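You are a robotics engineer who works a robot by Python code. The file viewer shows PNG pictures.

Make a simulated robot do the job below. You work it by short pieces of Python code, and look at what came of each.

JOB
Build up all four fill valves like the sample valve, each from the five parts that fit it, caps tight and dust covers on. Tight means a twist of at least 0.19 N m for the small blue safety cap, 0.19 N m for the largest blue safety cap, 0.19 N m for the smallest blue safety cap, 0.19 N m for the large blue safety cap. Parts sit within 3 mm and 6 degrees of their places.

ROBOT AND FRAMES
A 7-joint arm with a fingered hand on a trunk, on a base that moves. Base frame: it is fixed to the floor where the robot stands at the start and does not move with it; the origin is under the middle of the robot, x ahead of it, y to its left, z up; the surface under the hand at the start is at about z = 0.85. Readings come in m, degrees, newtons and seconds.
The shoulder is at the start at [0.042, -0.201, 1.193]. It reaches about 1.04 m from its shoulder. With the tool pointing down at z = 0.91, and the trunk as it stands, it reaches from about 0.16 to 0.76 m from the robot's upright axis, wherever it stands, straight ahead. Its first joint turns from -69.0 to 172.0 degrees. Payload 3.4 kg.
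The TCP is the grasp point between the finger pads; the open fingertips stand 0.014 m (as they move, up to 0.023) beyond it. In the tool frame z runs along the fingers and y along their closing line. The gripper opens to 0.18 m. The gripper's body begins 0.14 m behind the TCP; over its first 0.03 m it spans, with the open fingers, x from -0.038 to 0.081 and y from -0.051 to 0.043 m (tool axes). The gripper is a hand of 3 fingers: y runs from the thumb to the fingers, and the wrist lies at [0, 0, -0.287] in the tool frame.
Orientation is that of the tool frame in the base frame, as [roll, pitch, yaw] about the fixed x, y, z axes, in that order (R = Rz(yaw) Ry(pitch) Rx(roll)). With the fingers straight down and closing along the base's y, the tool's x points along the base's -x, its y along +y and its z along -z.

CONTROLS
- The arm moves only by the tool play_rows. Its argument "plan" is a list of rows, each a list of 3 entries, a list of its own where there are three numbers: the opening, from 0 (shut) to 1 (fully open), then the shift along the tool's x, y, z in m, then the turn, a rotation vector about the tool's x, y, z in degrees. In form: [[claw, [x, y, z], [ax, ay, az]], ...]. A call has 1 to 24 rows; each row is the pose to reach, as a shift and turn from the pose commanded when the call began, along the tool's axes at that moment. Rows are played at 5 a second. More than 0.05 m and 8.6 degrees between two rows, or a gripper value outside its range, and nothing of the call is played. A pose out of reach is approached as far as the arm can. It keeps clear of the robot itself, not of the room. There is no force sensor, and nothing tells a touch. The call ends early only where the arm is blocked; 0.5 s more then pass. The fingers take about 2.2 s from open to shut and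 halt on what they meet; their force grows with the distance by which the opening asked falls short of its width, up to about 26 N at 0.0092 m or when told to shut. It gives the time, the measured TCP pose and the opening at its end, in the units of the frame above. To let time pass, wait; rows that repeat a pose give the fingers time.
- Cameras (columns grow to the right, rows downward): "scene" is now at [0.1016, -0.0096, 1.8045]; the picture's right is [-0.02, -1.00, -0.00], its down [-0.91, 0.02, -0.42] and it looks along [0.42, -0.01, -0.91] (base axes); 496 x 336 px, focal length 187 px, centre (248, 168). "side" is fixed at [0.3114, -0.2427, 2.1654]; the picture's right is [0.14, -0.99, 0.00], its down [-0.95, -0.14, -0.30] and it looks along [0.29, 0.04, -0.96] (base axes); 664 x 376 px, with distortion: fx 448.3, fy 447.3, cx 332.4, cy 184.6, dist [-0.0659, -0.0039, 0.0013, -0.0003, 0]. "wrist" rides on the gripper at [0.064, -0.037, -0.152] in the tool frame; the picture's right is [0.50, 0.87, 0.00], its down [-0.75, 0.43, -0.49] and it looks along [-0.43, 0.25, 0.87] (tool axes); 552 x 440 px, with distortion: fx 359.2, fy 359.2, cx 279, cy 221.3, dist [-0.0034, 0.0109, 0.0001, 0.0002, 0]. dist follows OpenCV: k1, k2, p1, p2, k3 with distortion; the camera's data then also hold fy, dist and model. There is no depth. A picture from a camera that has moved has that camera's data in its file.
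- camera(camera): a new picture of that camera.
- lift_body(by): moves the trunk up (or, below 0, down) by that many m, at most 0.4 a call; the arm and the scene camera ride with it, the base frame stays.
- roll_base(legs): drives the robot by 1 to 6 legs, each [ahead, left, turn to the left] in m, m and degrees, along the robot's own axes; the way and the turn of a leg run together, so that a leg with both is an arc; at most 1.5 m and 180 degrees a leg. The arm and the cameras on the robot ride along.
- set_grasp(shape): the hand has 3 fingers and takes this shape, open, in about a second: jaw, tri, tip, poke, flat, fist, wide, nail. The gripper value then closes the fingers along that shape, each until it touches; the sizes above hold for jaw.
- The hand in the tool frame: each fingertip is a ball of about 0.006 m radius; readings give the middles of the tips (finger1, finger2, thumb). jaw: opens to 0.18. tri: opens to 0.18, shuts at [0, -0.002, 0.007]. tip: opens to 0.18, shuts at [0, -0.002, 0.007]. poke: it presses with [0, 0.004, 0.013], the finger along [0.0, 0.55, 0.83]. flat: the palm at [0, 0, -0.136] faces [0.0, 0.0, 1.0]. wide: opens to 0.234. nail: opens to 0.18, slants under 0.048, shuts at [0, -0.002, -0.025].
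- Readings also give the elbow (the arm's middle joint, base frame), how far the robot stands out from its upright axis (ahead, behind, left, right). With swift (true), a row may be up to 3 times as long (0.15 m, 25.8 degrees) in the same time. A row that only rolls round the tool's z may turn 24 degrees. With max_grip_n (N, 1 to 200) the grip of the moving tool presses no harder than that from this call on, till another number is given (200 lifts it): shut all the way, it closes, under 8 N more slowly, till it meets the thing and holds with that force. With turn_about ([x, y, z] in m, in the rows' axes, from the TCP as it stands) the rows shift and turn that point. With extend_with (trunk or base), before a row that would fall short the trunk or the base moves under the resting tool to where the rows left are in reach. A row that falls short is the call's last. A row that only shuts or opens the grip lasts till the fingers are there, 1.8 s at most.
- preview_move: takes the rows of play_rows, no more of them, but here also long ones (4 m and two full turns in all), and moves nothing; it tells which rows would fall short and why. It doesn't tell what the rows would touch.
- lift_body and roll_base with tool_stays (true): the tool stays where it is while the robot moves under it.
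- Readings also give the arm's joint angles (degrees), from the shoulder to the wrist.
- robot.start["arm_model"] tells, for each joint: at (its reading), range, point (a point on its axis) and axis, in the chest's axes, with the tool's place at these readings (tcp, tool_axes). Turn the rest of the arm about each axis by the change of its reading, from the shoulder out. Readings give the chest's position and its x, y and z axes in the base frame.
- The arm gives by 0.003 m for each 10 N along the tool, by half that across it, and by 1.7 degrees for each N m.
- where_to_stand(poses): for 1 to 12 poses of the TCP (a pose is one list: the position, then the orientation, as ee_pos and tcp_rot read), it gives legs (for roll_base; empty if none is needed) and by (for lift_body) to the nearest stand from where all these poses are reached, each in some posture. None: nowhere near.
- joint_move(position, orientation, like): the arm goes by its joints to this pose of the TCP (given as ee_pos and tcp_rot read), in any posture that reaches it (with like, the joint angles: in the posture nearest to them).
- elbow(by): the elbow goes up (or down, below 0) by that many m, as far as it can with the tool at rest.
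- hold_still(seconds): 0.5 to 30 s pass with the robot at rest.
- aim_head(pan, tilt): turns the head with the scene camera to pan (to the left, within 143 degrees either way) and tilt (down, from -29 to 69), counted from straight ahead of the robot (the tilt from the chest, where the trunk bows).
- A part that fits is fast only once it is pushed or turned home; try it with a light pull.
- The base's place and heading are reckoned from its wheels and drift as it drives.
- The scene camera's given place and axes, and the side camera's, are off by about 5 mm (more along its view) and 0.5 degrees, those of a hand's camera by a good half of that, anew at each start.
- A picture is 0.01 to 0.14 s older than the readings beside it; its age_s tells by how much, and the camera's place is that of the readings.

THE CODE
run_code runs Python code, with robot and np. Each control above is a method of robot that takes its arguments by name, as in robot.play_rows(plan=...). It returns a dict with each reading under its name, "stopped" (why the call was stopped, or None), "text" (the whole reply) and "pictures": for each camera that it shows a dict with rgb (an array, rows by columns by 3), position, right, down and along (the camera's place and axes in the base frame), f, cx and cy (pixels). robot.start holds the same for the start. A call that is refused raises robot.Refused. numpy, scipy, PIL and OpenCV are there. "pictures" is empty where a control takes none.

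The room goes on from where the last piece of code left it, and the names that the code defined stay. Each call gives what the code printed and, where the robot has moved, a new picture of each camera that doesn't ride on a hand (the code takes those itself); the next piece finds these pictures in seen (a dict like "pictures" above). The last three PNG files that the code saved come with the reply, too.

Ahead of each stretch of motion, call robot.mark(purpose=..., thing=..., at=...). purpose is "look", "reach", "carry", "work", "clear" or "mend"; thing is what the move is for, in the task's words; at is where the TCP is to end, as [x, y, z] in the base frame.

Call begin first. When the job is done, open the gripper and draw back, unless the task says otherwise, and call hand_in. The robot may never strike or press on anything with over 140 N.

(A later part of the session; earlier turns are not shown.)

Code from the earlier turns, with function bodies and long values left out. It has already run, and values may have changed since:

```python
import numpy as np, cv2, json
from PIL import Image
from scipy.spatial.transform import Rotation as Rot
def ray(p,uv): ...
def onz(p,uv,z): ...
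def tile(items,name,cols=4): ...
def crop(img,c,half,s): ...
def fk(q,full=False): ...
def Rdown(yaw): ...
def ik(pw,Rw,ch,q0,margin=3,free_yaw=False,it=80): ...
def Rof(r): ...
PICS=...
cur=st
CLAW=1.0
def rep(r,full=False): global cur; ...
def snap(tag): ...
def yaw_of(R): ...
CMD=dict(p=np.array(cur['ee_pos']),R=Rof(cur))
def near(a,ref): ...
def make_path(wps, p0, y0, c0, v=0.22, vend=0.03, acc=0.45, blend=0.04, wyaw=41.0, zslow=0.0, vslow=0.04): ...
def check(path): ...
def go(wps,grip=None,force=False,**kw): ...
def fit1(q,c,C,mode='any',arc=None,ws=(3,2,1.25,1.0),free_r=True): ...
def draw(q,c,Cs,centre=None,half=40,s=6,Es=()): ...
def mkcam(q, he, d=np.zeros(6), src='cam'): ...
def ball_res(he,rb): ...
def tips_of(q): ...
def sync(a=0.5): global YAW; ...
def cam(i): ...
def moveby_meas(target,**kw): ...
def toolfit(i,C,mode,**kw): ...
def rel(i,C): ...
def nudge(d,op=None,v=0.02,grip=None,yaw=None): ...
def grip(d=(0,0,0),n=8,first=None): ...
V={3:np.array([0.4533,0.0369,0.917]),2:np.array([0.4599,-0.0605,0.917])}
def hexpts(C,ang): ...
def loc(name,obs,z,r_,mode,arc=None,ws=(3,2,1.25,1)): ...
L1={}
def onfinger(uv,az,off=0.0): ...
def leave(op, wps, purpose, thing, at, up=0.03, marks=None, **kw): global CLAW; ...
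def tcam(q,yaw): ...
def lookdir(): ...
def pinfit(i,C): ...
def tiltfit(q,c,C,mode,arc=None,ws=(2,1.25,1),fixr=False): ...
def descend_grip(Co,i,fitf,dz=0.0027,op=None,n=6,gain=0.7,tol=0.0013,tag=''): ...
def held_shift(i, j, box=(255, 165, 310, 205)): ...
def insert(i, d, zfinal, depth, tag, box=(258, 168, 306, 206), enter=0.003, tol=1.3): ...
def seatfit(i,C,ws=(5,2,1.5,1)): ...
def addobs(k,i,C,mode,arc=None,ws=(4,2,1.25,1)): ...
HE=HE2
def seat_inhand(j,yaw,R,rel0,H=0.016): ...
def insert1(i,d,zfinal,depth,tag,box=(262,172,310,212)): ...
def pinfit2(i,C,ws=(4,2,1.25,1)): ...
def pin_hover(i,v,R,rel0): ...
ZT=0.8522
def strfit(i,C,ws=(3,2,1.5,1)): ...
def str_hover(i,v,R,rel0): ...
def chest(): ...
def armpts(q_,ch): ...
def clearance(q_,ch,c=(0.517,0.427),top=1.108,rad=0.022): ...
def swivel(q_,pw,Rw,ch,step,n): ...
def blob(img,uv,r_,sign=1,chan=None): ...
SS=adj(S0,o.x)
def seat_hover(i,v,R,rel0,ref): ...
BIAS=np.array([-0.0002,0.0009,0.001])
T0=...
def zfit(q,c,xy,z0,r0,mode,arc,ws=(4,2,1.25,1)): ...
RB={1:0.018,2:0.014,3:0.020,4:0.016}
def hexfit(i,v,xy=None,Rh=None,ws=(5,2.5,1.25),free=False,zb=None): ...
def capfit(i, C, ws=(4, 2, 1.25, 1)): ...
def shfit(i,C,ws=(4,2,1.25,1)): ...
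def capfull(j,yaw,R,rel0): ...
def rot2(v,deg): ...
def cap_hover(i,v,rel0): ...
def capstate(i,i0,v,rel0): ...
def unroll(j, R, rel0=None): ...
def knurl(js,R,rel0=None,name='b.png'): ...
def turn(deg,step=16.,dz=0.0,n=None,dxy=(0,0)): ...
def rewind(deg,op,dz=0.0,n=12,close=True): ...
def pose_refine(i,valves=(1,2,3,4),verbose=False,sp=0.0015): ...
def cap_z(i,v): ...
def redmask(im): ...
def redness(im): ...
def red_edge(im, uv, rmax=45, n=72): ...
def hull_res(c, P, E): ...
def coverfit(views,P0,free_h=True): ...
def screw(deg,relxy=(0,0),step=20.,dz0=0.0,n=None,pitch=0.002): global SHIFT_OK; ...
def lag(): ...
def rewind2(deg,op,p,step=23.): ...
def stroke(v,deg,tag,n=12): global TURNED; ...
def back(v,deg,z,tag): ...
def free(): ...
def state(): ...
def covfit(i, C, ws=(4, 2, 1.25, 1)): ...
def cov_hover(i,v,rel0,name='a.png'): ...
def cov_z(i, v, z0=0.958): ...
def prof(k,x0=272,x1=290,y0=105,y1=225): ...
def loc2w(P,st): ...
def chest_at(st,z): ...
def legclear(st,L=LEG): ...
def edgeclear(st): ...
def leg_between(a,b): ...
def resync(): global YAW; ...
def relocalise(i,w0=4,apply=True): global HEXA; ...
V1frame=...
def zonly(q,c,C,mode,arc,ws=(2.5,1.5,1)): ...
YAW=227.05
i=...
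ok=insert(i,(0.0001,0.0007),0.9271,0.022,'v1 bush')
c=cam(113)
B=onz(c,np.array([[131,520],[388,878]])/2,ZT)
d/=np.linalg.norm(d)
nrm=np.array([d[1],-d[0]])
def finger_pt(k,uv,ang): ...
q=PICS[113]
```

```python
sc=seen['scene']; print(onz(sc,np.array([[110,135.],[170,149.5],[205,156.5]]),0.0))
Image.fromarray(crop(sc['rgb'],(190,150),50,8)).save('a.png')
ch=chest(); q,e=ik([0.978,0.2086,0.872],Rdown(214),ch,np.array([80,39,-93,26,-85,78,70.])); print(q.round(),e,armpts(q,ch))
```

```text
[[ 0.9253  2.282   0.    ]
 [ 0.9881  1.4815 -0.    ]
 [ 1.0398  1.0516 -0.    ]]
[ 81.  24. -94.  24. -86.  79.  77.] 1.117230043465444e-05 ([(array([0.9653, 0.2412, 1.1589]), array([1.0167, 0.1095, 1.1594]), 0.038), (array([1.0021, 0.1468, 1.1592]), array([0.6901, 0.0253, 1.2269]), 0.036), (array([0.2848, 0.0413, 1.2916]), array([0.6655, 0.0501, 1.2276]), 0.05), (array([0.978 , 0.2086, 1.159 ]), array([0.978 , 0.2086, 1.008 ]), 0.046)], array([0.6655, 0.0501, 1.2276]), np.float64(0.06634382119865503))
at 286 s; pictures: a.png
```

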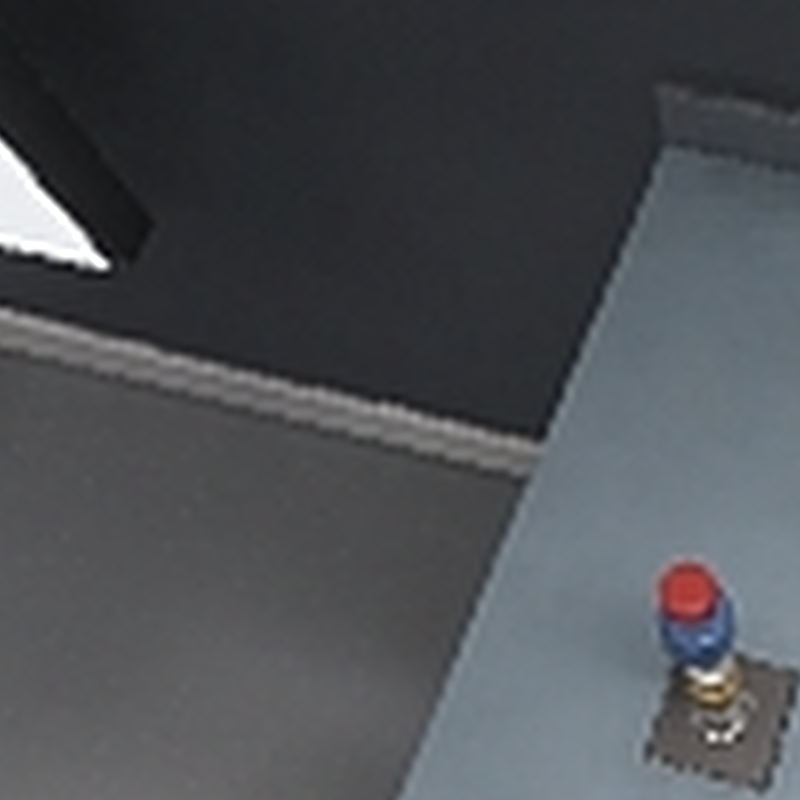

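```python
def px(x,y): return [140+x/8-0.5+0.0625,100+y/8-0.5+0.0625]
for nm,p_ in (('now',sc),('start',robot.start['pictures']['scene'])):
    print(nm,p_['position'],p_['along'])
W=onz(sc,np.array([px(0,350),px(260,412),px(520,478)]),0.0); print(W, (W[:,:2]-B[0][:2])@nrm)
Lp=onz(sc,np.array([px(668,148),px(795,168)]),ZT); print(Lp,(Lp[:,:2]-B[0][:2])@nrm)
s0_=robot.start['pictures']['scene']['rgb']
Image.fromarray(cv2.resize(np.clip(s0_.astype(float)*1.6,0,255).astype(np.uint8),None,fx=2.6,fy=2.6,interpolation=cv2.INTER_CUBIC)).save('a.png')
Image.fromarray(cv2.resize(np.clip(seen['side']['rgb'][:200].astype(float)*2.2,0,255).astype(np.uint8),None,fx=2.2,fy=2.2,interpolation=cv2.INTER_CUBIC)).save('b.png')
```

```text
now [0.2404 0.2284 1.902 ] [ 0.3942  0.1455 -0.9074]
start [ 0.1016 -0.0096  1.8045] [ 0.417  -0.0052 -0.9089]
[[0.9426 1.8701 0.    ]
 [0.9774 1.448  0.    ]
 [1.0047 1.0408 0.    ]] [0.019  0.0277 0.03  ]
[[1.0048 0.6933 0.8522]
 [1.0212 0.5794 0.8522]] [0.0088 0.0181]
at 286 s; pictures: a.png, b.png
```

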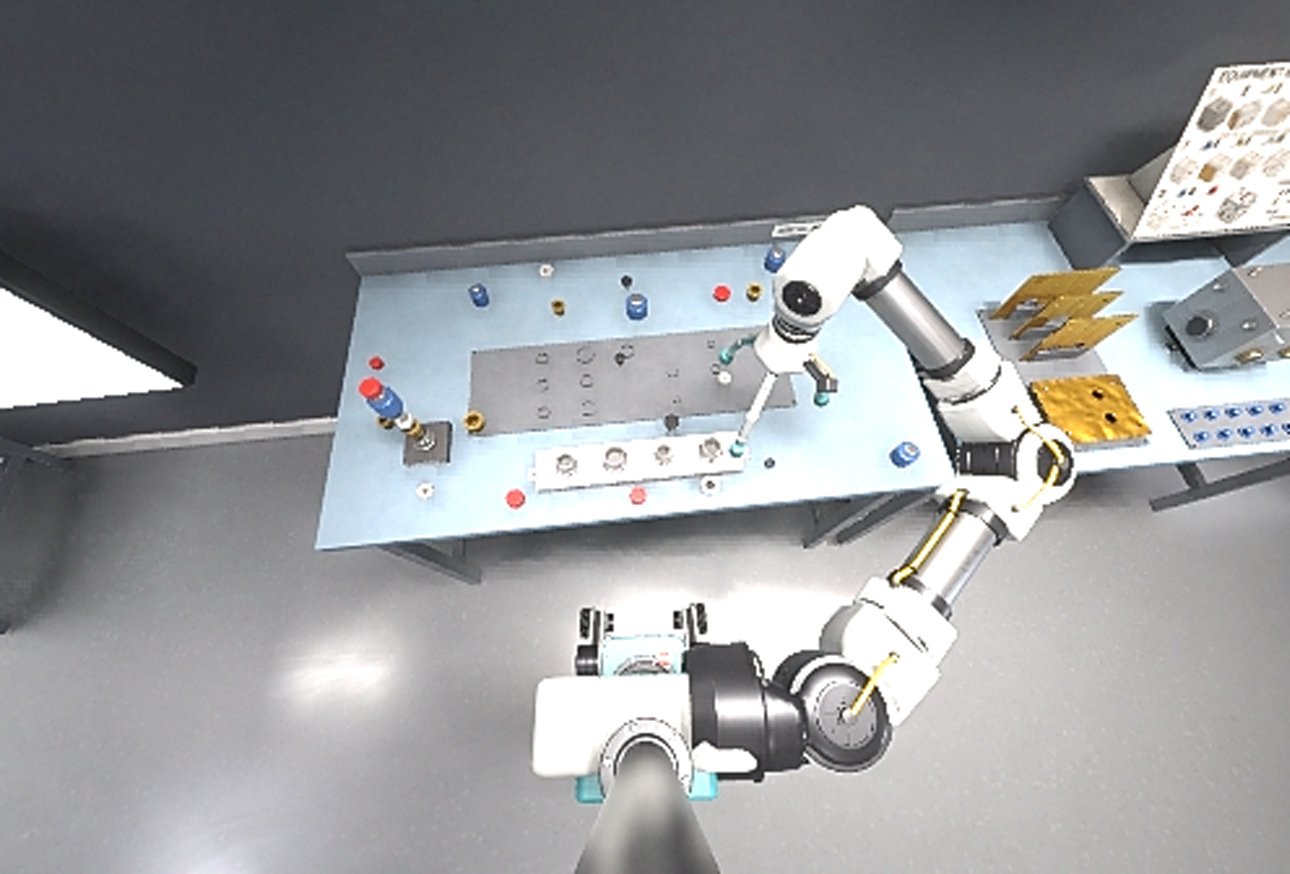

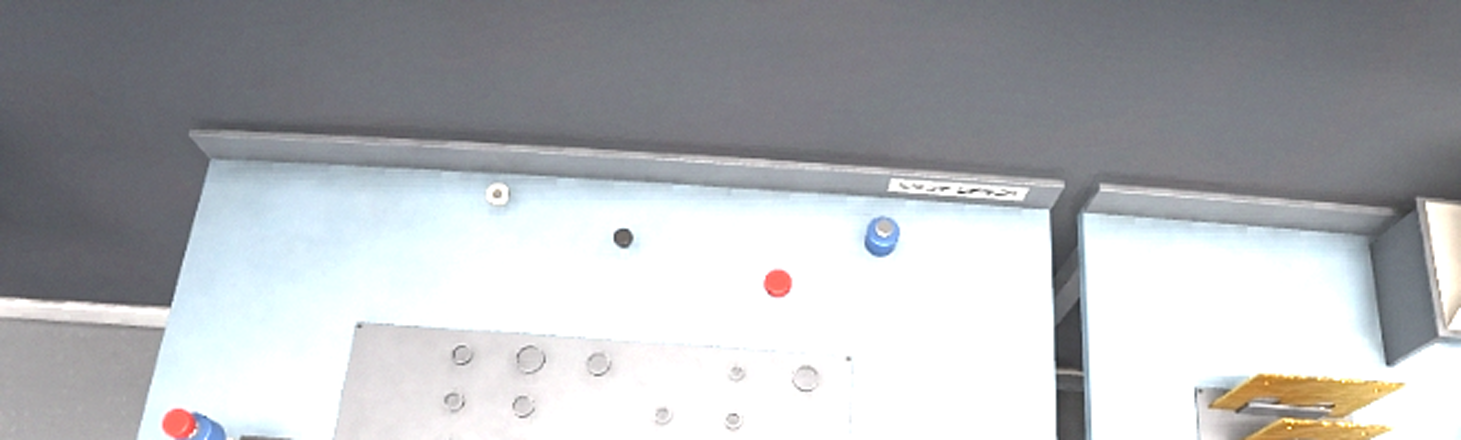

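```python
sd=seen['side']['rgb']; g=sd.astype(float).mean(2)
def col(x0,x1,y0,y1): return np.round(g[y0:y1,x0:x1].mean(1)).astype(int)
for x0,y0,y1 in ((4,128,152),(34,130,154),(62,132,156),(484,160,184)): print(x0,y0,col(x0,x0+5,y0,y1))
for x0,y0,y1 in ((120,54,80),(226,58,84),(340,66,92),(386,70,94)): print(x0,y0,col(x0,x0+5,y0,y1))
tile([np.clip(crop(sd,(40,145),35,8)*1.8,0,255).astype(np.uint8),np.clip(crop(sd,(486,150),35,8)*1.8,0,255).astype(np.uint8)],'a.png',2)
```

```text
4 128 [ 45  44  44  44  44  44  42  76 110 132 126 115 109 109 108 108  82  67  75  75  77  77  77  76]
34 130 [ 45  45  45  44  45  44  42  87 117 120 115 104 105 102 103 100  77  64  71  76  76  77  76  74]
62 132 [ 46  46  46  45  46  43  51  80 119 128 123 111 110 108 107 103  71  65  70  75  74  73  72  73]
484 160 [33 32 31 30 29 28 29 37 58 73 42 37 39 39 43 44 42 39 34 34 35 36 37 37]
120 54 [48 45 42 41 41 40 62 69 77 70 68 68 67 68 66 65 62 59 56 64 72 76 75 79 81 86]
226 58 [53 50 48 47 46 46 45 62 78 84 83 77 75 73 73 72 71 69 65 60 62 83 91 89 87 96]
340 66 [ 53  53  49  50  50  46  89  93  96  93  79  80  80  80  78  77  75  72  68  70  98 102 102 104 106 112]
386 70 [ 52  50  51  50  51  73  88 100  85  77  79  78  78  77  76  74  68  65  65  99 113 108 112 111]
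at 286 s; pictures: a.png
```

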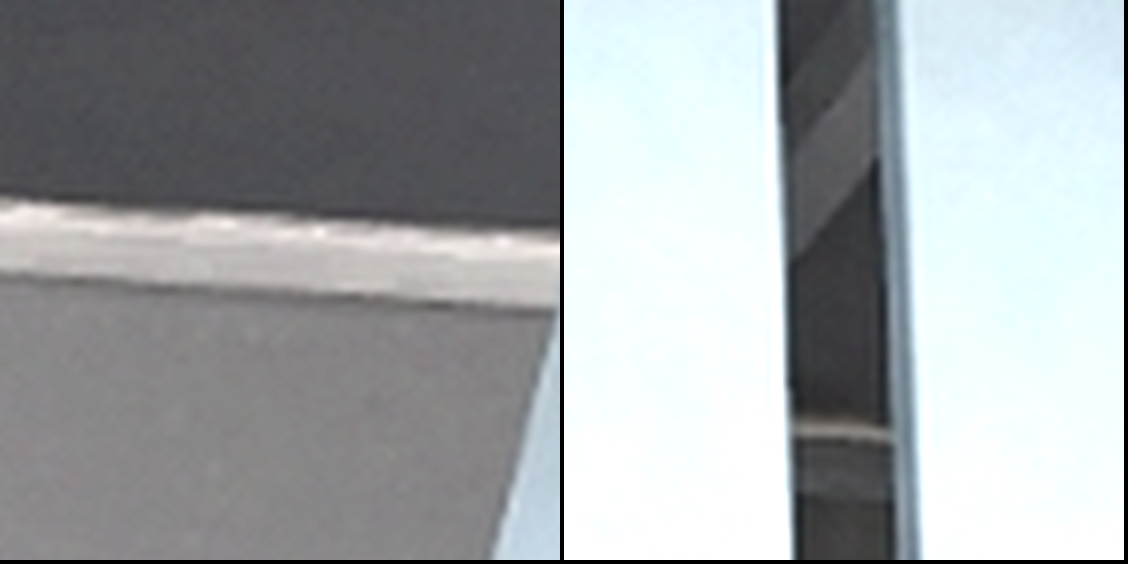

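```python
Lb=onz(SS,np.array([[122,73.6],[228,78.4],[342,85.3],[388,88.4]]),ZT); pf=np.polyfit(Lb[:,1],Lb[:,0],1); print(Lb,pf)
n2=np.array([1,-pf[0]])/np.hypot(1,pf[0]); dist=lambda P:(np.atleast_2d(P)[:,:2]-[pf[1],0])@n2
print('normal az',np.degrees(np.arctan2(n2[1],n2[0])))
print('skirting foot',dist(onz(SS,np.array([[6,143.8],[36,145.8],[64,147.6],[486,177.2]]),0.0)))
for z in (0.08,0.1,0.12): print(z,'skirting top back',dist(onz(SS,np.array([[6,135.0],[36,136.8],[64,138.9],[486,167.6]]),z)),'top front',dist(onz(SS,np.array([[6,138.5],[36,140.3],[64,142.2],[486,169.7]]),z)))
for z in (0.91,0.92): print(z,'lip top back',dist(onz(SS,np.array([[122,59.8],[228,65.0],[342,71.6],[388,74.9]]),z)))
print('ringC',dist(onz(SS,np.array([225.4,87.3]),0.868)),'capC',dist(V1frame[2]['capC']))
```

```text
[[ 0.9954  0.5769  0.8522]
 [ 1.0226  0.2099  0.8522]
 [ 1.0481 -0.1723  0.8522]
 [ 1.0582 -0.325   0.8522]] [-0.0694  1.0361]
normal az 3.968484923217112
skirting foot [0.0273 0.0258 0.025  0.0116]
0.08 skirting top back [0.0478 0.047  0.0441 0.034 ] top front [0.028  0.0275 0.0259 0.0229]
0.1 skirting top back [0.0401 0.0393 0.0365 0.0265] top front [0.0205 0.02   0.0184 0.0154]
0.12 skirting top back [0.0324 0.0316 0.0288 0.0189] top front [0.013  0.0125 0.0109 0.008 ]
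0.91 lip top back [0.018  0.0172 0.0169 0.0155]
0.92 lip top back [0.0119 0.0111 0.0108 0.0094]
ringC [-0.0417] capC [-0.0755]
at 286 s; pictures: none, as the robot has not moved
```

```python
NW=np.array([np.cos(np.radians(4.2)),np.sin(np.radians(4.2)),0])
def extent(q_,ch,P0):
    segs,el,off=armpts(q_,ch); a,b,_=segs[0]; u=(b-a)/np.linalg.norm(b-a)
    e=max((a-P0)@NW,(b-P0)@NW)+0.041*np.sqrt(1-(u@NW)**2)
    return round(float(e),4),round(float(max((segs[3][0]-P0)@NW,(segs[3][1]-P0)@NW)+0.05),4),el.round(3)
def swivel(q,pw,Rw,ch,dz):
    for _ in range(400):
        p,R,ps,axs=fk(q,True); J=np.vstack([np.cross(axs,p-ps).T,0.3*axs.T]); nv=np.linalg.svd(J)[2][-1]
        e0=armpts(q,ch)[1][2]; s=np.sign(armpts(q+nv*0.5,ch)[1][2]-e0)
        q2,e=ik(pw,Rw,ch,q+s*nv*1.0); d=armpts(q2,ch)[1][2]-e0
        if d<2e-5: break
        q=q2; dz-=d
        if dz<=0: break
    return q
P0=np.array([0.978,0.2086,0.872])
for lean in (0,4,6,8):
    Rw=Rot.from_rotvec(-np.radians(lean)*np.cross([0,0,1],NW)).as_matrix()@Rdown(214)
    q,e=ik(P0,Rw,ch,np.array([81,24,-94,24,-86,79,77.]))
    print('lean',lean,(Rw@[0,0,1]).round(2))
    for dz in (0,0.03,0.06,0.09,0.15):
        q2=swivel(q,P0,Rw,ch,dz) if dz else q; print('   ',dz,q2.round(),extent(q2,ch,P0))
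```

```text
lean 0 [-0.  0. -1.]
    0 [ 81.  24. -94.  24. -86.  79.  77.] (0.0705, 0.05, array([0.666, 0.05 , 1.228]))
    0.03 [  89.   22. -131.   27.  -52.   71.   75.] (0.0676, 0.05, array([0.669, 0.056, 1.258]))
    0.06 [  91.   21. -144.   29.  -40.   68.   74.] (0.0651, 0.05, array([0.67 , 0.061, 1.27 ]))
    0.09 [  91.   21. -144.   29.  -40.   68.   74.] (0.0651, 0.05, array([0.67 , 0.061, 1.27 ]))
    0.15 [  91.   21. -144.   29.  -40.   68.   74.] (0.0651, 0.05, array([0.67 , 0.061, 1.27 ]))
lean 4 [ 0.07  0.01 -1.  ]
    0 [ 82.  29. -95.  36. -89.  74.  84.] (0.0601, 0.0403, array([0.666, 0.016, 1.233]))
    0.03 [  89.   27. -120.   37.  -67.   67.   83.] (0.0586, 0.0405, array([0.67 , 0.024, 1.264]))
    0.06 [  95.   24. -143.   39.  -45.   60.   79.] (0.0536, 0.0405, array([0.671, 0.04 , 1.293]))
    0.09 [  95.   24. -144.   39.  -44.   60.   79.] (0.0533, 0.0405, array([0.671, 0.04 , 1.295]))
    0.15 [  95.   24. -144.   39.  -44.   60.   79.] (0.0533, 0.0405, array([0.671, 0.04 , 1.295]))
lean 6 [ 0.1   0.01 -0.99]
    0 [ 82.  31. -96.  40. -90.  72.  87.] (0.054, 0.0358, array([0.665, 0.003, 1.235]))
    0.03 [  89.   29. -117.   41.  -72.   65.   86.] (0.0528, 0.0358, array([0.669, 0.011, 1.266]))
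    0.06 [  95.   26. -138.   42.  -53.   59.   83.] (0.0489, 0.0358, array([0.671, 0.027, 1.295]))
    0.09 [  97.   25. -144.   43.  -47.   57.   82.] (0.047, 0.0358, array([0.671, 0.032, 1.304]))
    0.15 [  97.   25. -144.   43.  -47.   57.   82.] (0.047, 0.0358, array([0.671, 0.032, 1.304]))
lean 8 [ 0.14  0.01 -0.99]
    0 [ 82.  33. -96.  44. -91.  70.  89.] (0.0474, 0.0311, array([ 0.664, -0.008,  1.237]))
    0.03 [  89.   31. -116.   44.  -75.   64.   89.] (0.0466, 0.0311, array([0.668, 0.   , 1.268]))
    0.06 [  96.   28. -135.   46.  -58.   57.   86.] (0.0433, 0.0311, array([0.67 , 0.016, 1.298]))
    0.09 [  98.   26. -144.   47.  -50.   54.   84.] (0.0406, 0.0311, array([0.67 , 0.025, 1.311]))
    0.15 [  98.   26. -144.   47.  -50.   54.   84.] (0.0406, 0.0311, array([0.67 , 0.025, 1.311]))
at 286 s; pictures: none, as the robot has not moved
```

```python
Rdown0=Rdown; LEAN=0.0; LAX=-np.cross([0,0,1],NW)
def leanmat(l): return Rot.from_rotvec(np.radians(l)*LAX).as_matrix()
def Rdown(y): return leanmat(LEAN)@Rdown0(y)
def rows_for(path,p0,R0,y0):
    rows=[]
    for x in path:
        Rx=leanmat(x[5])@Rdown0(x[3]) if len(x)>5 else Rdown(x[3])
        rv=Rot.from_matrix(R0.T@Rx).as_rotvec(degrees=True); want=-(x[3]-y0)
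        if abs(want)>170:
            tilt=Rot.from_matrix(R0.T@Rdown(y0)).as_rotvec(degrees=True); rv=np.array([0,0,want+tilt[2]])
        rows.append([float(np.clip(x[4],0,1)),[float(a) for a in R0.T@(x[:3]-p0)],[float(a) for a in rv]])
    return rows
def play(path,**kw):
    global YAW,CLAW,LEAN
    k=0; r=None
    while k<len(path):
        left=len(path)-k; n=left if left<=24 else int(np.ceil(left/np.ceil(left/24)))
        ch=path[k:k+n]
        r=robot.play_rows(plan=rows_for(ch,CMD['p'],CMD['R'],YAW),**kw); rep(r)
        if ch.shape[1]>5: LEAN=float(ch[-1][5])
        YAW=ch[-1][3]; CLAW=ch[-1][4]; CMD['p']=ch[-1][:3].copy(); CMD['R']=Rdown(YAW)
        if r['stopped']:
            print(r['text']); CMD['p']=np.array(r['ee_pos']); CMD['R']=Rof(r); YAW=near(yaw_of(CMD['R']),YAW); break
        k+=n
    print('   meas-cmd mm',np.round((np.array(r['ee_pos'])-CMD['p'])*1e3,1),'deg',np.round(Rot.from_matrix(Rof(r)@CMD['R'].T).as_rotvec(degrees=True),2))
    return r
def with_lean(path,l1,f0=0.25,f1=0.7):
    s=np.clip((np.arange(1,len(path)+1)/len(path)-f0)/(f1-f0),0,1); s=s*s*(3-2*s); return np.c_[path,LEAN+(l1-LEAN)*s]
A=L1['ringC']; p=CMD['p'].copy()
path=with_lean(make_path([([p[0],p[1],0.995],None,None),([A[0]-0.03,A[1]-0.008,0.97],214,0.044),([A[0]-0.005,A[1]-0.001,0.899],None,None)],p,YAW,0.046/0.18,blend=[0.03,0.04],zslow=0.015,vslow=0.03,vend=0.015),7.0)
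print(len(path),check(path)); q=np.array(cur['joint angles']); ch=chest(); mx=[]
for x in path:
    q,e=ik(x[:3],leanmat(x[5])@Rdown0(x[3]),ch,q); mx.append(extent(q,ch,P0)[0])
print(np.round(mx[-10:],3),q.round())
if max(mx)<0.055:
    robot.mark(purpose='clear',thing='large brass strainer',at=[float(p[0]),float(p[1]),0.96]); play(np.array([np.r_[p,YAW,0.046/0.18]]))
    i_rel=snap('released v1 bush')
    robot.mark(purpose='reach',thing='large white seat',at=[float(A[0]),float(A[1]),0.872]); r=play(path)
    print(extent(np.array(r['joint angles']),chest(),P0))
    i=snap('hover ringC'); q=PICS[i]; R=RB[1]
    C,m=seatfit(i,[A[0],A[1],0.8687,R-0.0015],ws=(10,5,2,1.5,1)); print(C,m,rel(i,C)*1e3)
    Image.fromarray(draw(q,cam(i),[C],half=55,s=7)).save('a.png'); Image.fromarray(cv2.resize(q['pic']['rgb'],None,fx=2,fy=2)).save('b.png')
```

```text
21 every row is in reach
[-0.108 -0.076 -0.044 -0.012  0.02   0.038  0.043  0.045  0.046  0.048] [  80.   34.  -84.   46. -100.   77.   90.]
t=286.8 pos [0.468, -0.1545, 0.9267] rot [179.8, 0.0, -132.9] open 0.0461 q [82.5, 133.3, -101.1, 136.5, -99.0, 74.1, 67.7] elbow [0.1726, -0.323, 1.3189]  
   meas-cmd mm [-0.3  2.9  0.4] deg [0.14 0.15 0.05]
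pic 119 released v1 bush
t=292.2 pos [0.9707, 0.2094, 0.8996] rot [-176.4, 5.8, -145.5] open 0.0447 q [79.9, 34.9, -84.4, 49.4, -100.3, 77.9, 91.6] elbow [0.6635, -0.0215, 1.2337]  
   meas-cmd mm [-2.   1.8  0.6] deg [-0.24  0.16  0.3 ]
(0.0448, 0.0227, array([ 0.664, -0.02 ,  1.234]))
pic 120 hover ringC
[0.978  0.2075 0.8687 0.0164] 0.15522666508472605 [  7.3091  -1.9443 -30.9   ]
at 292 s; pictures: scene, side, a.png, b.png
```

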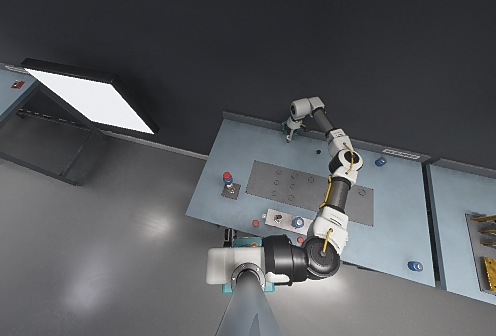

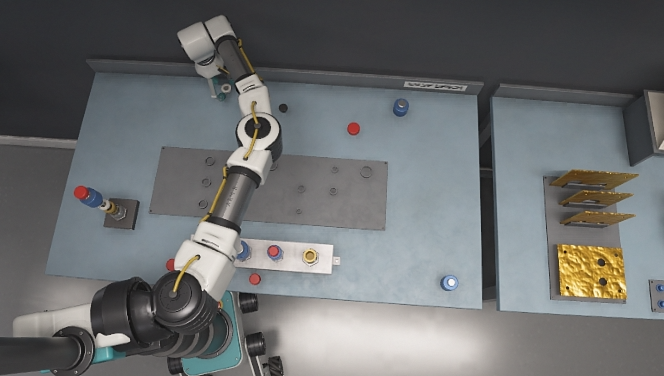

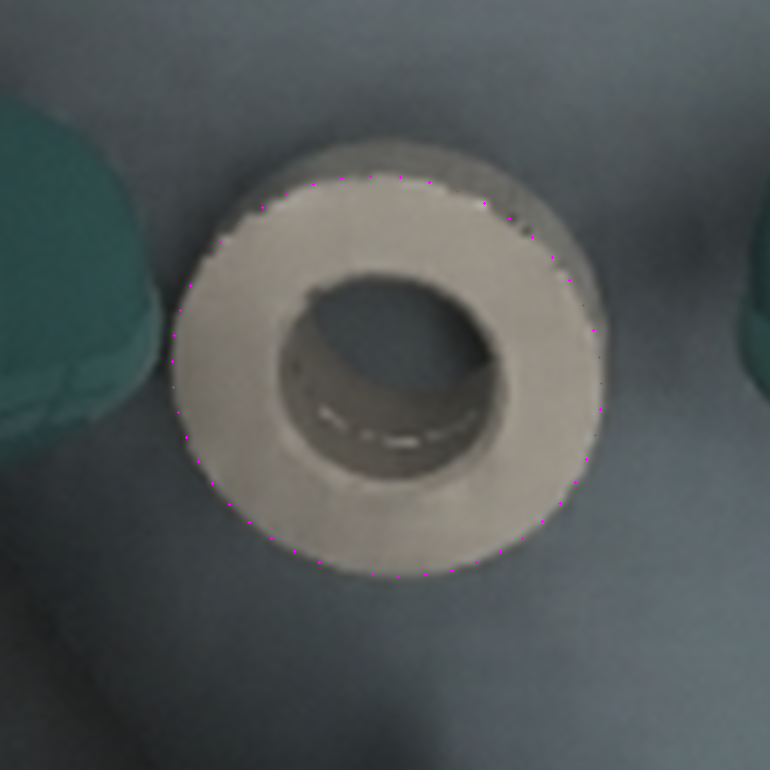

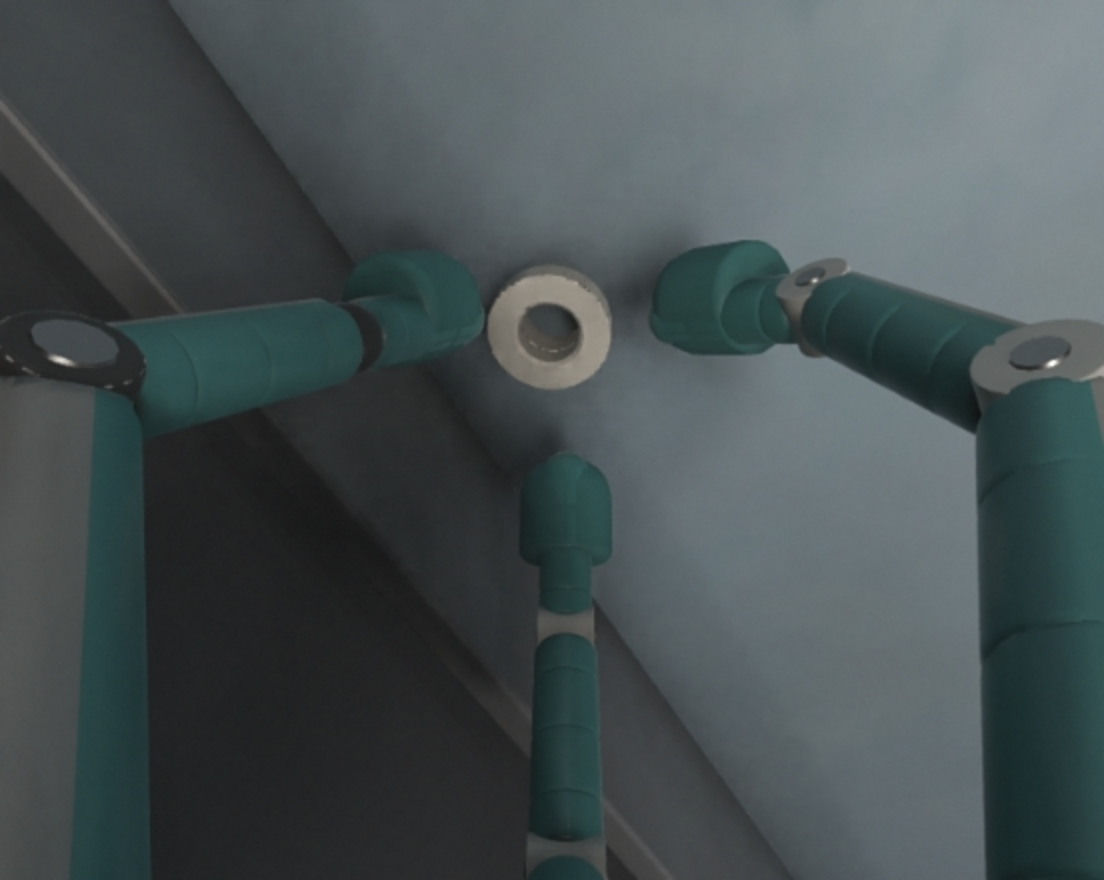

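```python
Bq=onz(cam(i),np.array([[168,0],[345,252],[600,600],[800,878]])/2,ZT); dl=(Bq[:,:2]-C[:2])@NW[:2]; print('lip',dl)
if dl.min()>0.039:
    Ct=C.copy(); Ct[:3]-=0.0014*NW
    def seatfit_l(k,C0):
        C2,m=seatfit(k,np.r_[C0[:3]+0.0014*NW,C0[3]]); C2[:3]-=0.0014*NW; return C2,m
    j,Ct,ok=descend_grip(Ct,i,seatfit_l,dz=0.0038,op=0.042,n=5,gain=0.92,tol=0.002,tag='ringC')
    print(extent(np.array(cur['joint angles']),chest(),P0))
```

```text
lip [0.0432 0.044  0.042  0.0409]
t=293.5 pos [0.9778, 0.209, 0.8729] rot [-176.4, 5.8, -145.5] open 0.0413 q [77.9, 33.1, -84.3, 45.2, -100.4, 75.4, 89.4] elbow [0.6615, -0.0118, 1.2233]  
   meas-cmd mm [-0.4  3.3  1. ] deg [-0.24  0.16  0.3 ]
pic 121 at ringC
[0.9773 0.2084 0.8687 0.0164] 0.18 [-0.4898 -0.5807 -4.2   ]
t=294.7 pos [0.9777, 0.2089, 0.8726] rot [-176.4, 5.8, -145.5] open 0.03 q [77.9, 33.1, -84.3, 45.2, -100.4, 75.4, 89.4] elbow [0.6615, -0.0118, 1.2233]  
   meas-cmd mm [-0.5  3.2  0.7] deg [-0.24  0.16  0.3 ]
[[0.0182, 0.0099, 0.0069], [-0.0173, 0.0102, 0.0071], [-0.0004, -0.0194, 0.0078]]
pic 122 grip ringC
[0.9765 0.209  0.8687 0.0167] 0.22 [-1.175   0.1448 -3.9   ]
(0.049, 0.0297, array([ 0.664, -0.009,  1.221]))
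at 295 s; pictures: scene, side, a.png
```

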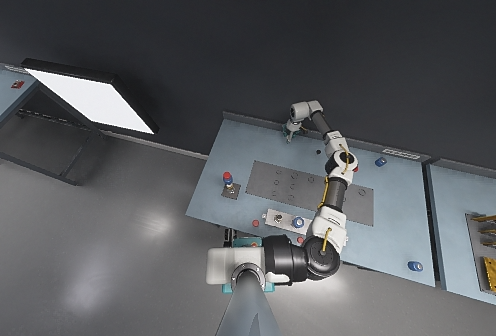

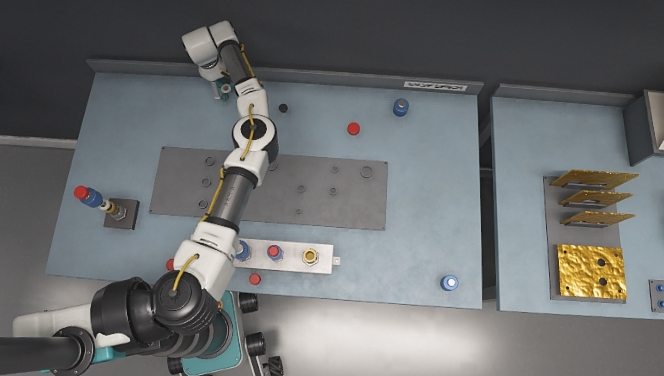

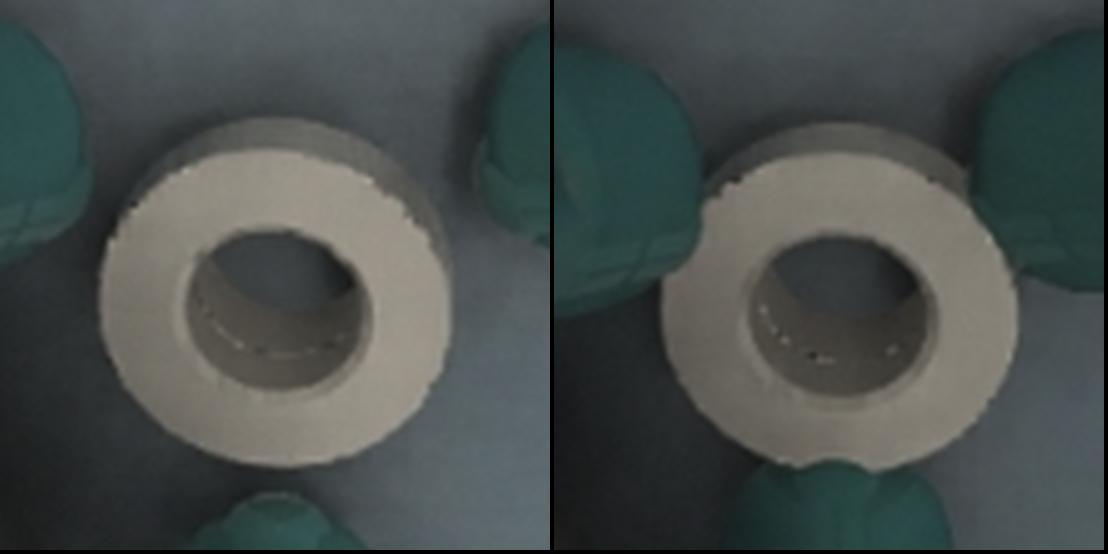

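```python
def seat_tilt(k,C0,R,name=None):
    # world frame: top circle, then the lower rim of the bore seen through it
    q=PICS[k]; c=cam(k)
    T,E,m=fit1(q,c,[*C0[:3],R-0.0015],'out-',ws=(3,1.5,1))
    Bi,E1,m1=fit1(q,c,[*T[:3],R-0.0094],'out+',arc=(0,75),ws=(2,1.5,1),free_r=True)
    Lo,E2,m2=fit1(q,c,[T[0],T[1],T[2]-0.016,R-0.0096],'any',arc=(180,45),ws=(3,2,1.25,1),free_r=False)
    Fl,E3,m3=fit1(q,c,[T[0],T[1],T[2]-0.008,R-0.0015],'out-',arc=(0,40),ws=(2,1.25,1),free_r=False)
    tl=np.degrees((T[:2]-Lo[:2])/0.016); print(k,'top',T,round(m,2),'bore',((Bi-T)[:2]*1e3).round(1),round(Bi[3]*1e3,1),'tilt by bore (top leans toward)',tl.round(1),round(m2,2),'by flange',np.degrees((T[:2]-Fl[:2])/0.008).round(1))
    return T,tl,draw(q,c,[T,Bi,Lo,Fl],half=45,s=7)
Cw=np.r_[Ct[:3]+0.0014*NW,Ct[3]]
o=[seat_tilt(k,Cw,R) for k in (120,121,122)]; tile([a[2] for a in o],'a.png',3)
```

```text
120 top [0.978  0.2075 0.8687 0.0164] 0.15 bore [-0.4 -0.4] 8.4 tilt by bore (top leans toward) [1.9 1.2] 0.07 by flange [-0.5 -1.9]
121 top [0.9787 0.2085 0.8687 0.0164] 0.18 bore [-0.2  0.4] 9.0 tilt by bore (top leans toward) [0.9 3.2] 0.12 by flange [-0.9 -1.1]
122 top [0.9779 0.2091 0.8687 0.0167] 0.22 bore [-0.4  0.3] 9.0 tilt by bore (top leans toward) [0. 0.] 9 by flange [-0.1 -1. ]
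at 295 s; pictures: a.png
```

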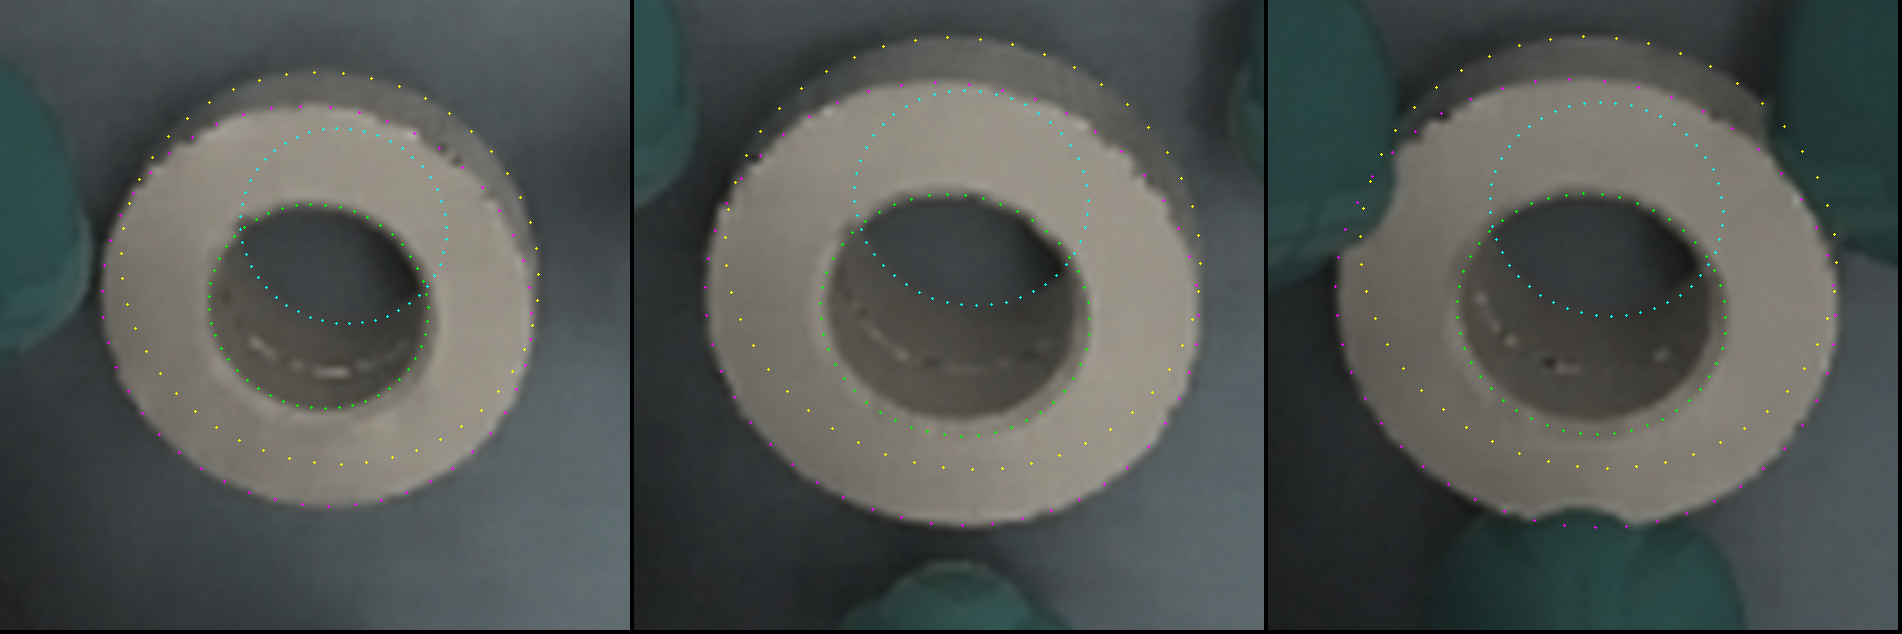

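```python
v=1; rel0=Cw[:3]-PICS[j]['p']; V[1][:2]=[0.4683,-0.1563]; T=V[v][:2]-rel0[:2]-BIAS[:2]-[0.0,0.0008]; p=CMD['p'].copy()
wps=[([p[0]-0.012,p[1],0.94],None,None),([T[0]+0.025,T[1]+0.012,1.0],None,None),([T[0],T[1],0.954],None,None)]
kw=dict(blend=[0.03,0.025],zslow=0.012,vslow=0.03,vend=0.015)
path=make_path(wps,p,YAW,CLAW,**kw); q=np.array(cur['joint angles']); ch=chest()
for x in list(path)+[np.r_[T,0.937,YAW,0]]: q,e=ik(x[:3],Rdown(x[3]),ch,q,margin=1)
print(q.round(),e,check(np.vstack([path,np.r_[T,0.937,YAW,0]])))
if e<3e-4:
    robot.mark(purpose='carry',thing='large white seat',at=[float(V[v][0]),float(V[v][1]),0.937])
    r=go(wps,**kw); i=snap('hover v1 ring'); print(held_shift(j,i,(250,160,315,215)))
    H,tl,im=seat_tilt(i,PICS[i]['p']+rel0,R); q=PICS[i]; c=cam(i)
    T1,E,m=fit1(q,c,[V[v][0],V[v][1],0.925,R-0.0053],'out+',arc=(0,40),ws=(3,1.5,1),free_r=False); print('strainer in',T1,round(m,2))
    T2,E2,m=fit1(q,c,[V[v][0],V[v][1],0.925,R-0.0002],'any',arc=(0,50),ws=(2,1.5,1),free_r=False); print('strainer out',T2,round(m,2),'hex',hexfit(i,v)[:4])
    Image.fromarray(draw(q,c,[H,T1,T2],centre=(281,160),half=60,s=8)).save('b.png'); Image.fromarray(im).save('a.png')
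```

```text
[  81.  141. -102.  138. -100.   66.   76.] 1.003591748228336e-06 every row is in reach
t=299.9 pos [0.4683, -0.1567, 0.9545] rot [-176.6, 5.8, -145.6] open 0.0284 q [82.8, 141.6, -97.9, 140.4, -98.3, 70.4, 76.2] elbow [0.1216, -0.2987, 1.3263]  
   meas-cmd mm [0.  1.5 0.5] deg [-0.08  0.28  0.22]
pic 123 hover v1 ring
(array([-1.25,  0.25]), 0.79)
123 top [ 0.469  -0.1569  0.9506  0.0164] 0.37 bore [0.5 1. ] 9.7 tilt by bore (top leans toward) [0.9 2.3] 0.12 by flange [-1.3 -1.6]
strainer in [ 0.4666 -0.1549  0.925   0.0127] 0.15
strainer out [ 0.4668 -0.1556  0.925   0.0178] 0.22 hex (array([ 0.4675, -0.1558]), np.float64(0.026), np.float64(0.11043362824910952), 24)
at 300 s; pictures: scene, side, b.png, a.png
```

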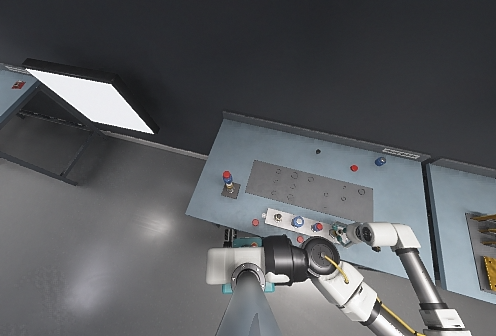

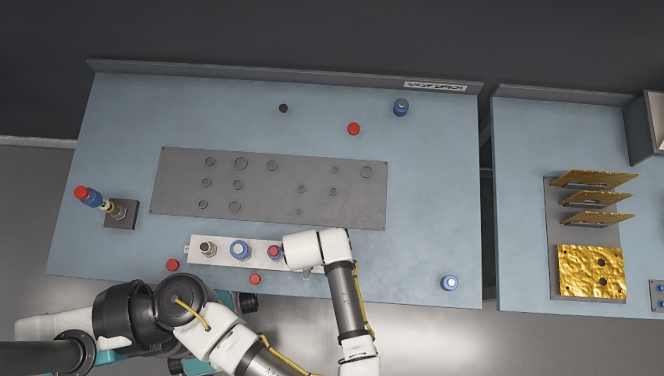

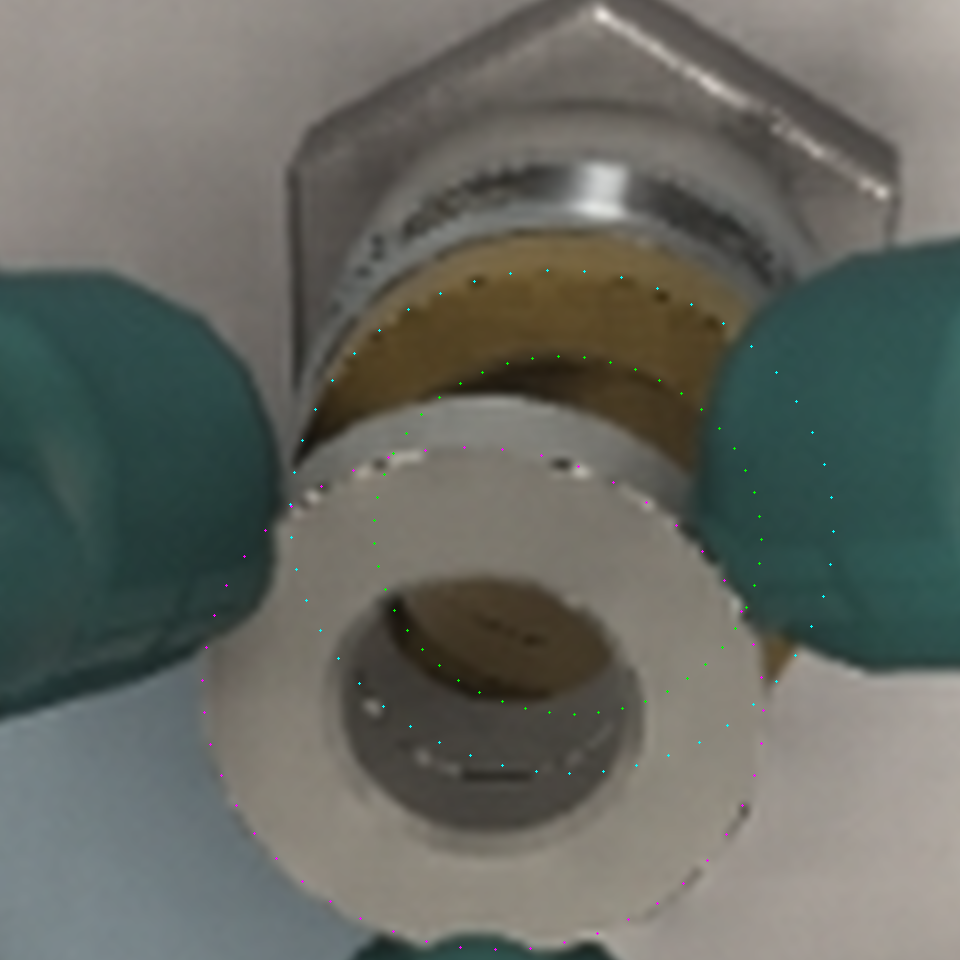

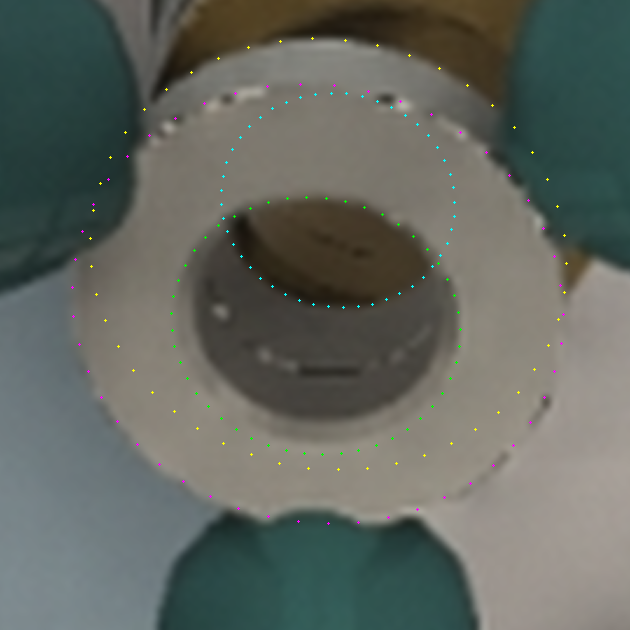

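```python
ih=i
def seat_vs_str(i):
    q=PICS[i]; c=cam(i); s,cf=held_shift(ih,i,(250,160,315,215))
    Hn=np.r_[q['p']+(H[:3]-PICS[ih]['p']),H[3]]
    T2,E2,m=fit1(q,c,[T0[0],T0[1],0.925,R-0.0002],'any',arc=(0,50),ws=(2,1.5,1),free_r=False)
    T3,E3,m3=fit1(q,c,[T0[0],T0[1],0.917,R],[-1,0,1],arc=(0,50),ws=(2,1.5,1),free_r=False)
    hx=hexfit(i,v)[0]; print('shift',s,cf,'seat',Hn,'strainer',T2,round(m,2),T3,round(m3,2),'hex',hx); print('errors',((T2-Hn)[:2]*1e3).round(1),((T3-Hn)[:2]*1e3).round(1),((hx+[-0.0007,0.0003]-Hn[:2])*1e3).round(1))
    Image.fromarray(draw(q,c,[Hn,T2,T3],centre=(281,160),half=60,s=8)).save('b.png'); return hx+[-0.0007,0.0003]-Hn[:2]
T0=np.array([0.4668,-0.1555])
r=go([([CMD['p'][0]-0.002,CMD['p'][1]+0.0008,0.9455],None,None)],v=0.03,vend=0.012)
i=snap('mouth v1 ring'); e=seat_vs_str(i)
```

```text
t=300.8 pos [0.4667, -0.155, 0.9475] rot [-176.6, 5.8, -145.6] open 0.0284 q [82.8, 141.7, -99.6, 140.5, -99.7, 69.4, 76.5] elbow [0.1163, -0.3004, 1.3288]  
   meas-cmd mm [0.4 2.4 2. ] deg [-0.08  0.28  0.22]
pic 124 mouth v1 ring
shift [0. 0.] 0.94 seat [ 0.4674 -0.1552  0.9436  0.0164] strainer [ 0.4665 -0.156   0.925   0.0178] 0.22 [ 0.4668 -0.1555  0.917   0.018 ] 9 hex [ 0.4688 -0.1544]
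errors [-0.9 -0.8] [-0.6 -0.3] [0.7 1.1]
at 301 s; pictures: scene, side, b.png
```

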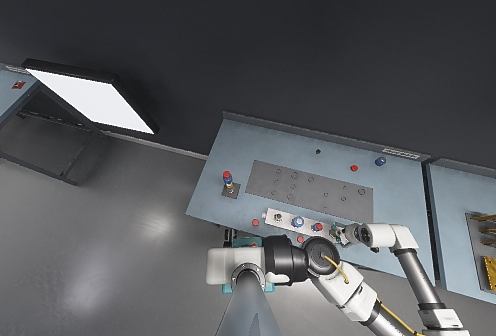

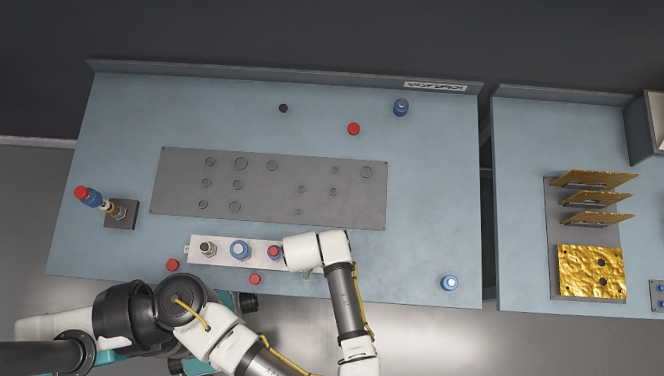

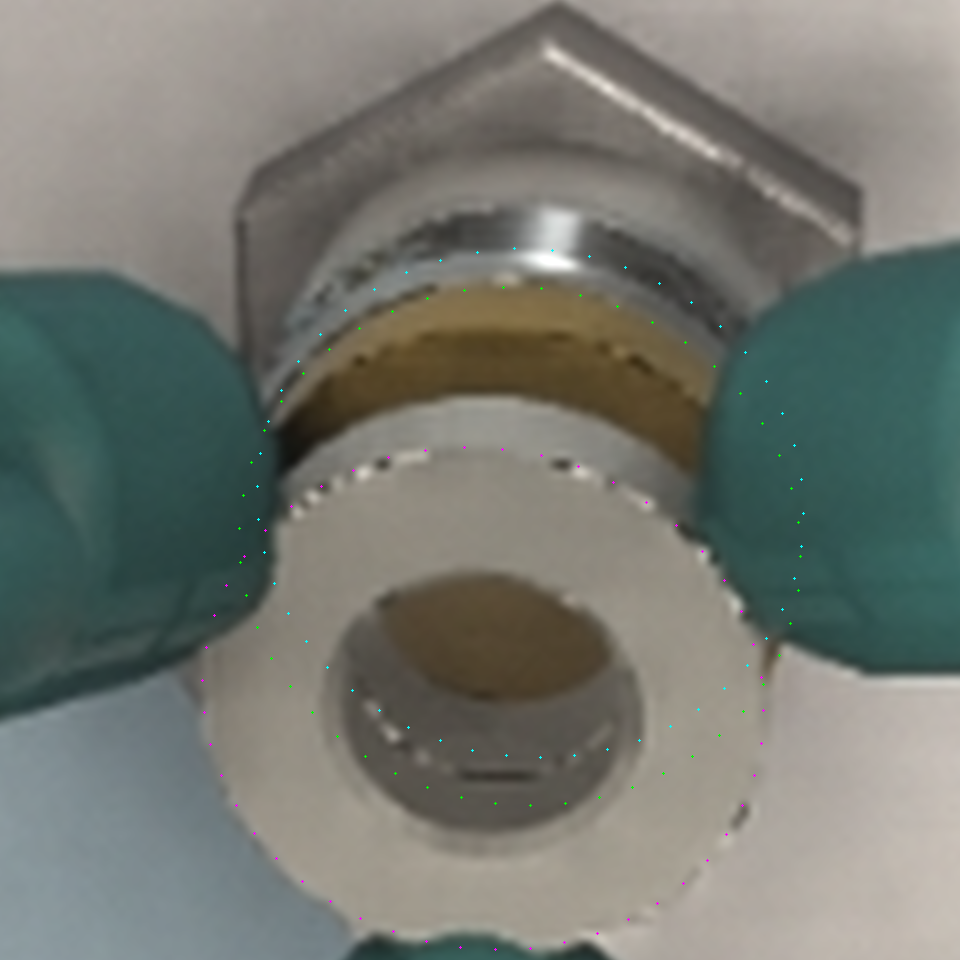

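```python
T0=hexfit(i,v)[0]+[-0.0006,0.0004]; q=PICS[i]; c=cam(i)
T2,E2,m=fit1(q,c,[T0[0],T0[1],0.925,R-0.0002],'out+',arc=(0,50),ws=(1.5,1),free_r=False); Hn=q['p']+(H[:3]-PICS[ih]['p']); e2=T2[:2]-Hn[:2]; print(T2,m,e2*1e3,e*1e3)
d=0.5*(e+e2)*0.7 if np.linalg.norm(e2-e)<0.0012 else e*0.6
d=d+[0,-0.0002]; print(d)
r=go([([CMD['p'][0]+d[0],CMD['p'][1]+d[1],0.9435],None,None),([CMD['p'][0]+d[0],CMD['p'][1]+d[1],0.9365],None,None)],v=0.02,vend=0.012,blend=0.001)
j=snap('in v1 ring'); print(held_shift(i,j,(250,160,315,215)),r['fingertips'])
tile([crop(PICS[k]['pic']['rgb'],(281,168),55,6) for k in (i,j)],'a.png',2)
```

```text
[ 0.4682 -0.1542  0.925   0.0178] 0.3091066864980063 [0.7856 1.0133] [0.6585 1.0727]
[0.0005 0.0005]
t=301.8 pos [0.4671, -0.1551, 0.938] rot [-176.5, 5.8, -145.7] open 0.0284 q [83.7, 140.8, -101.7, 140.2, -101.5, 68.9, 77.4] elbow [0.1221, -0.3056, 1.3247]  
   meas-cmd mm [0.3 1.8 1.5] deg [-0.16  0.22  0.11]
pic 125 in v1 ring
(array([0., 0.]), 0.95) [[0.0182, 0.0099, 0.0069], [-0.0182, 0.0092, 0.0085], [-0.0004, -0.0194, 0.0078]]
at 302 s; pictures: scene, side, a.png
```

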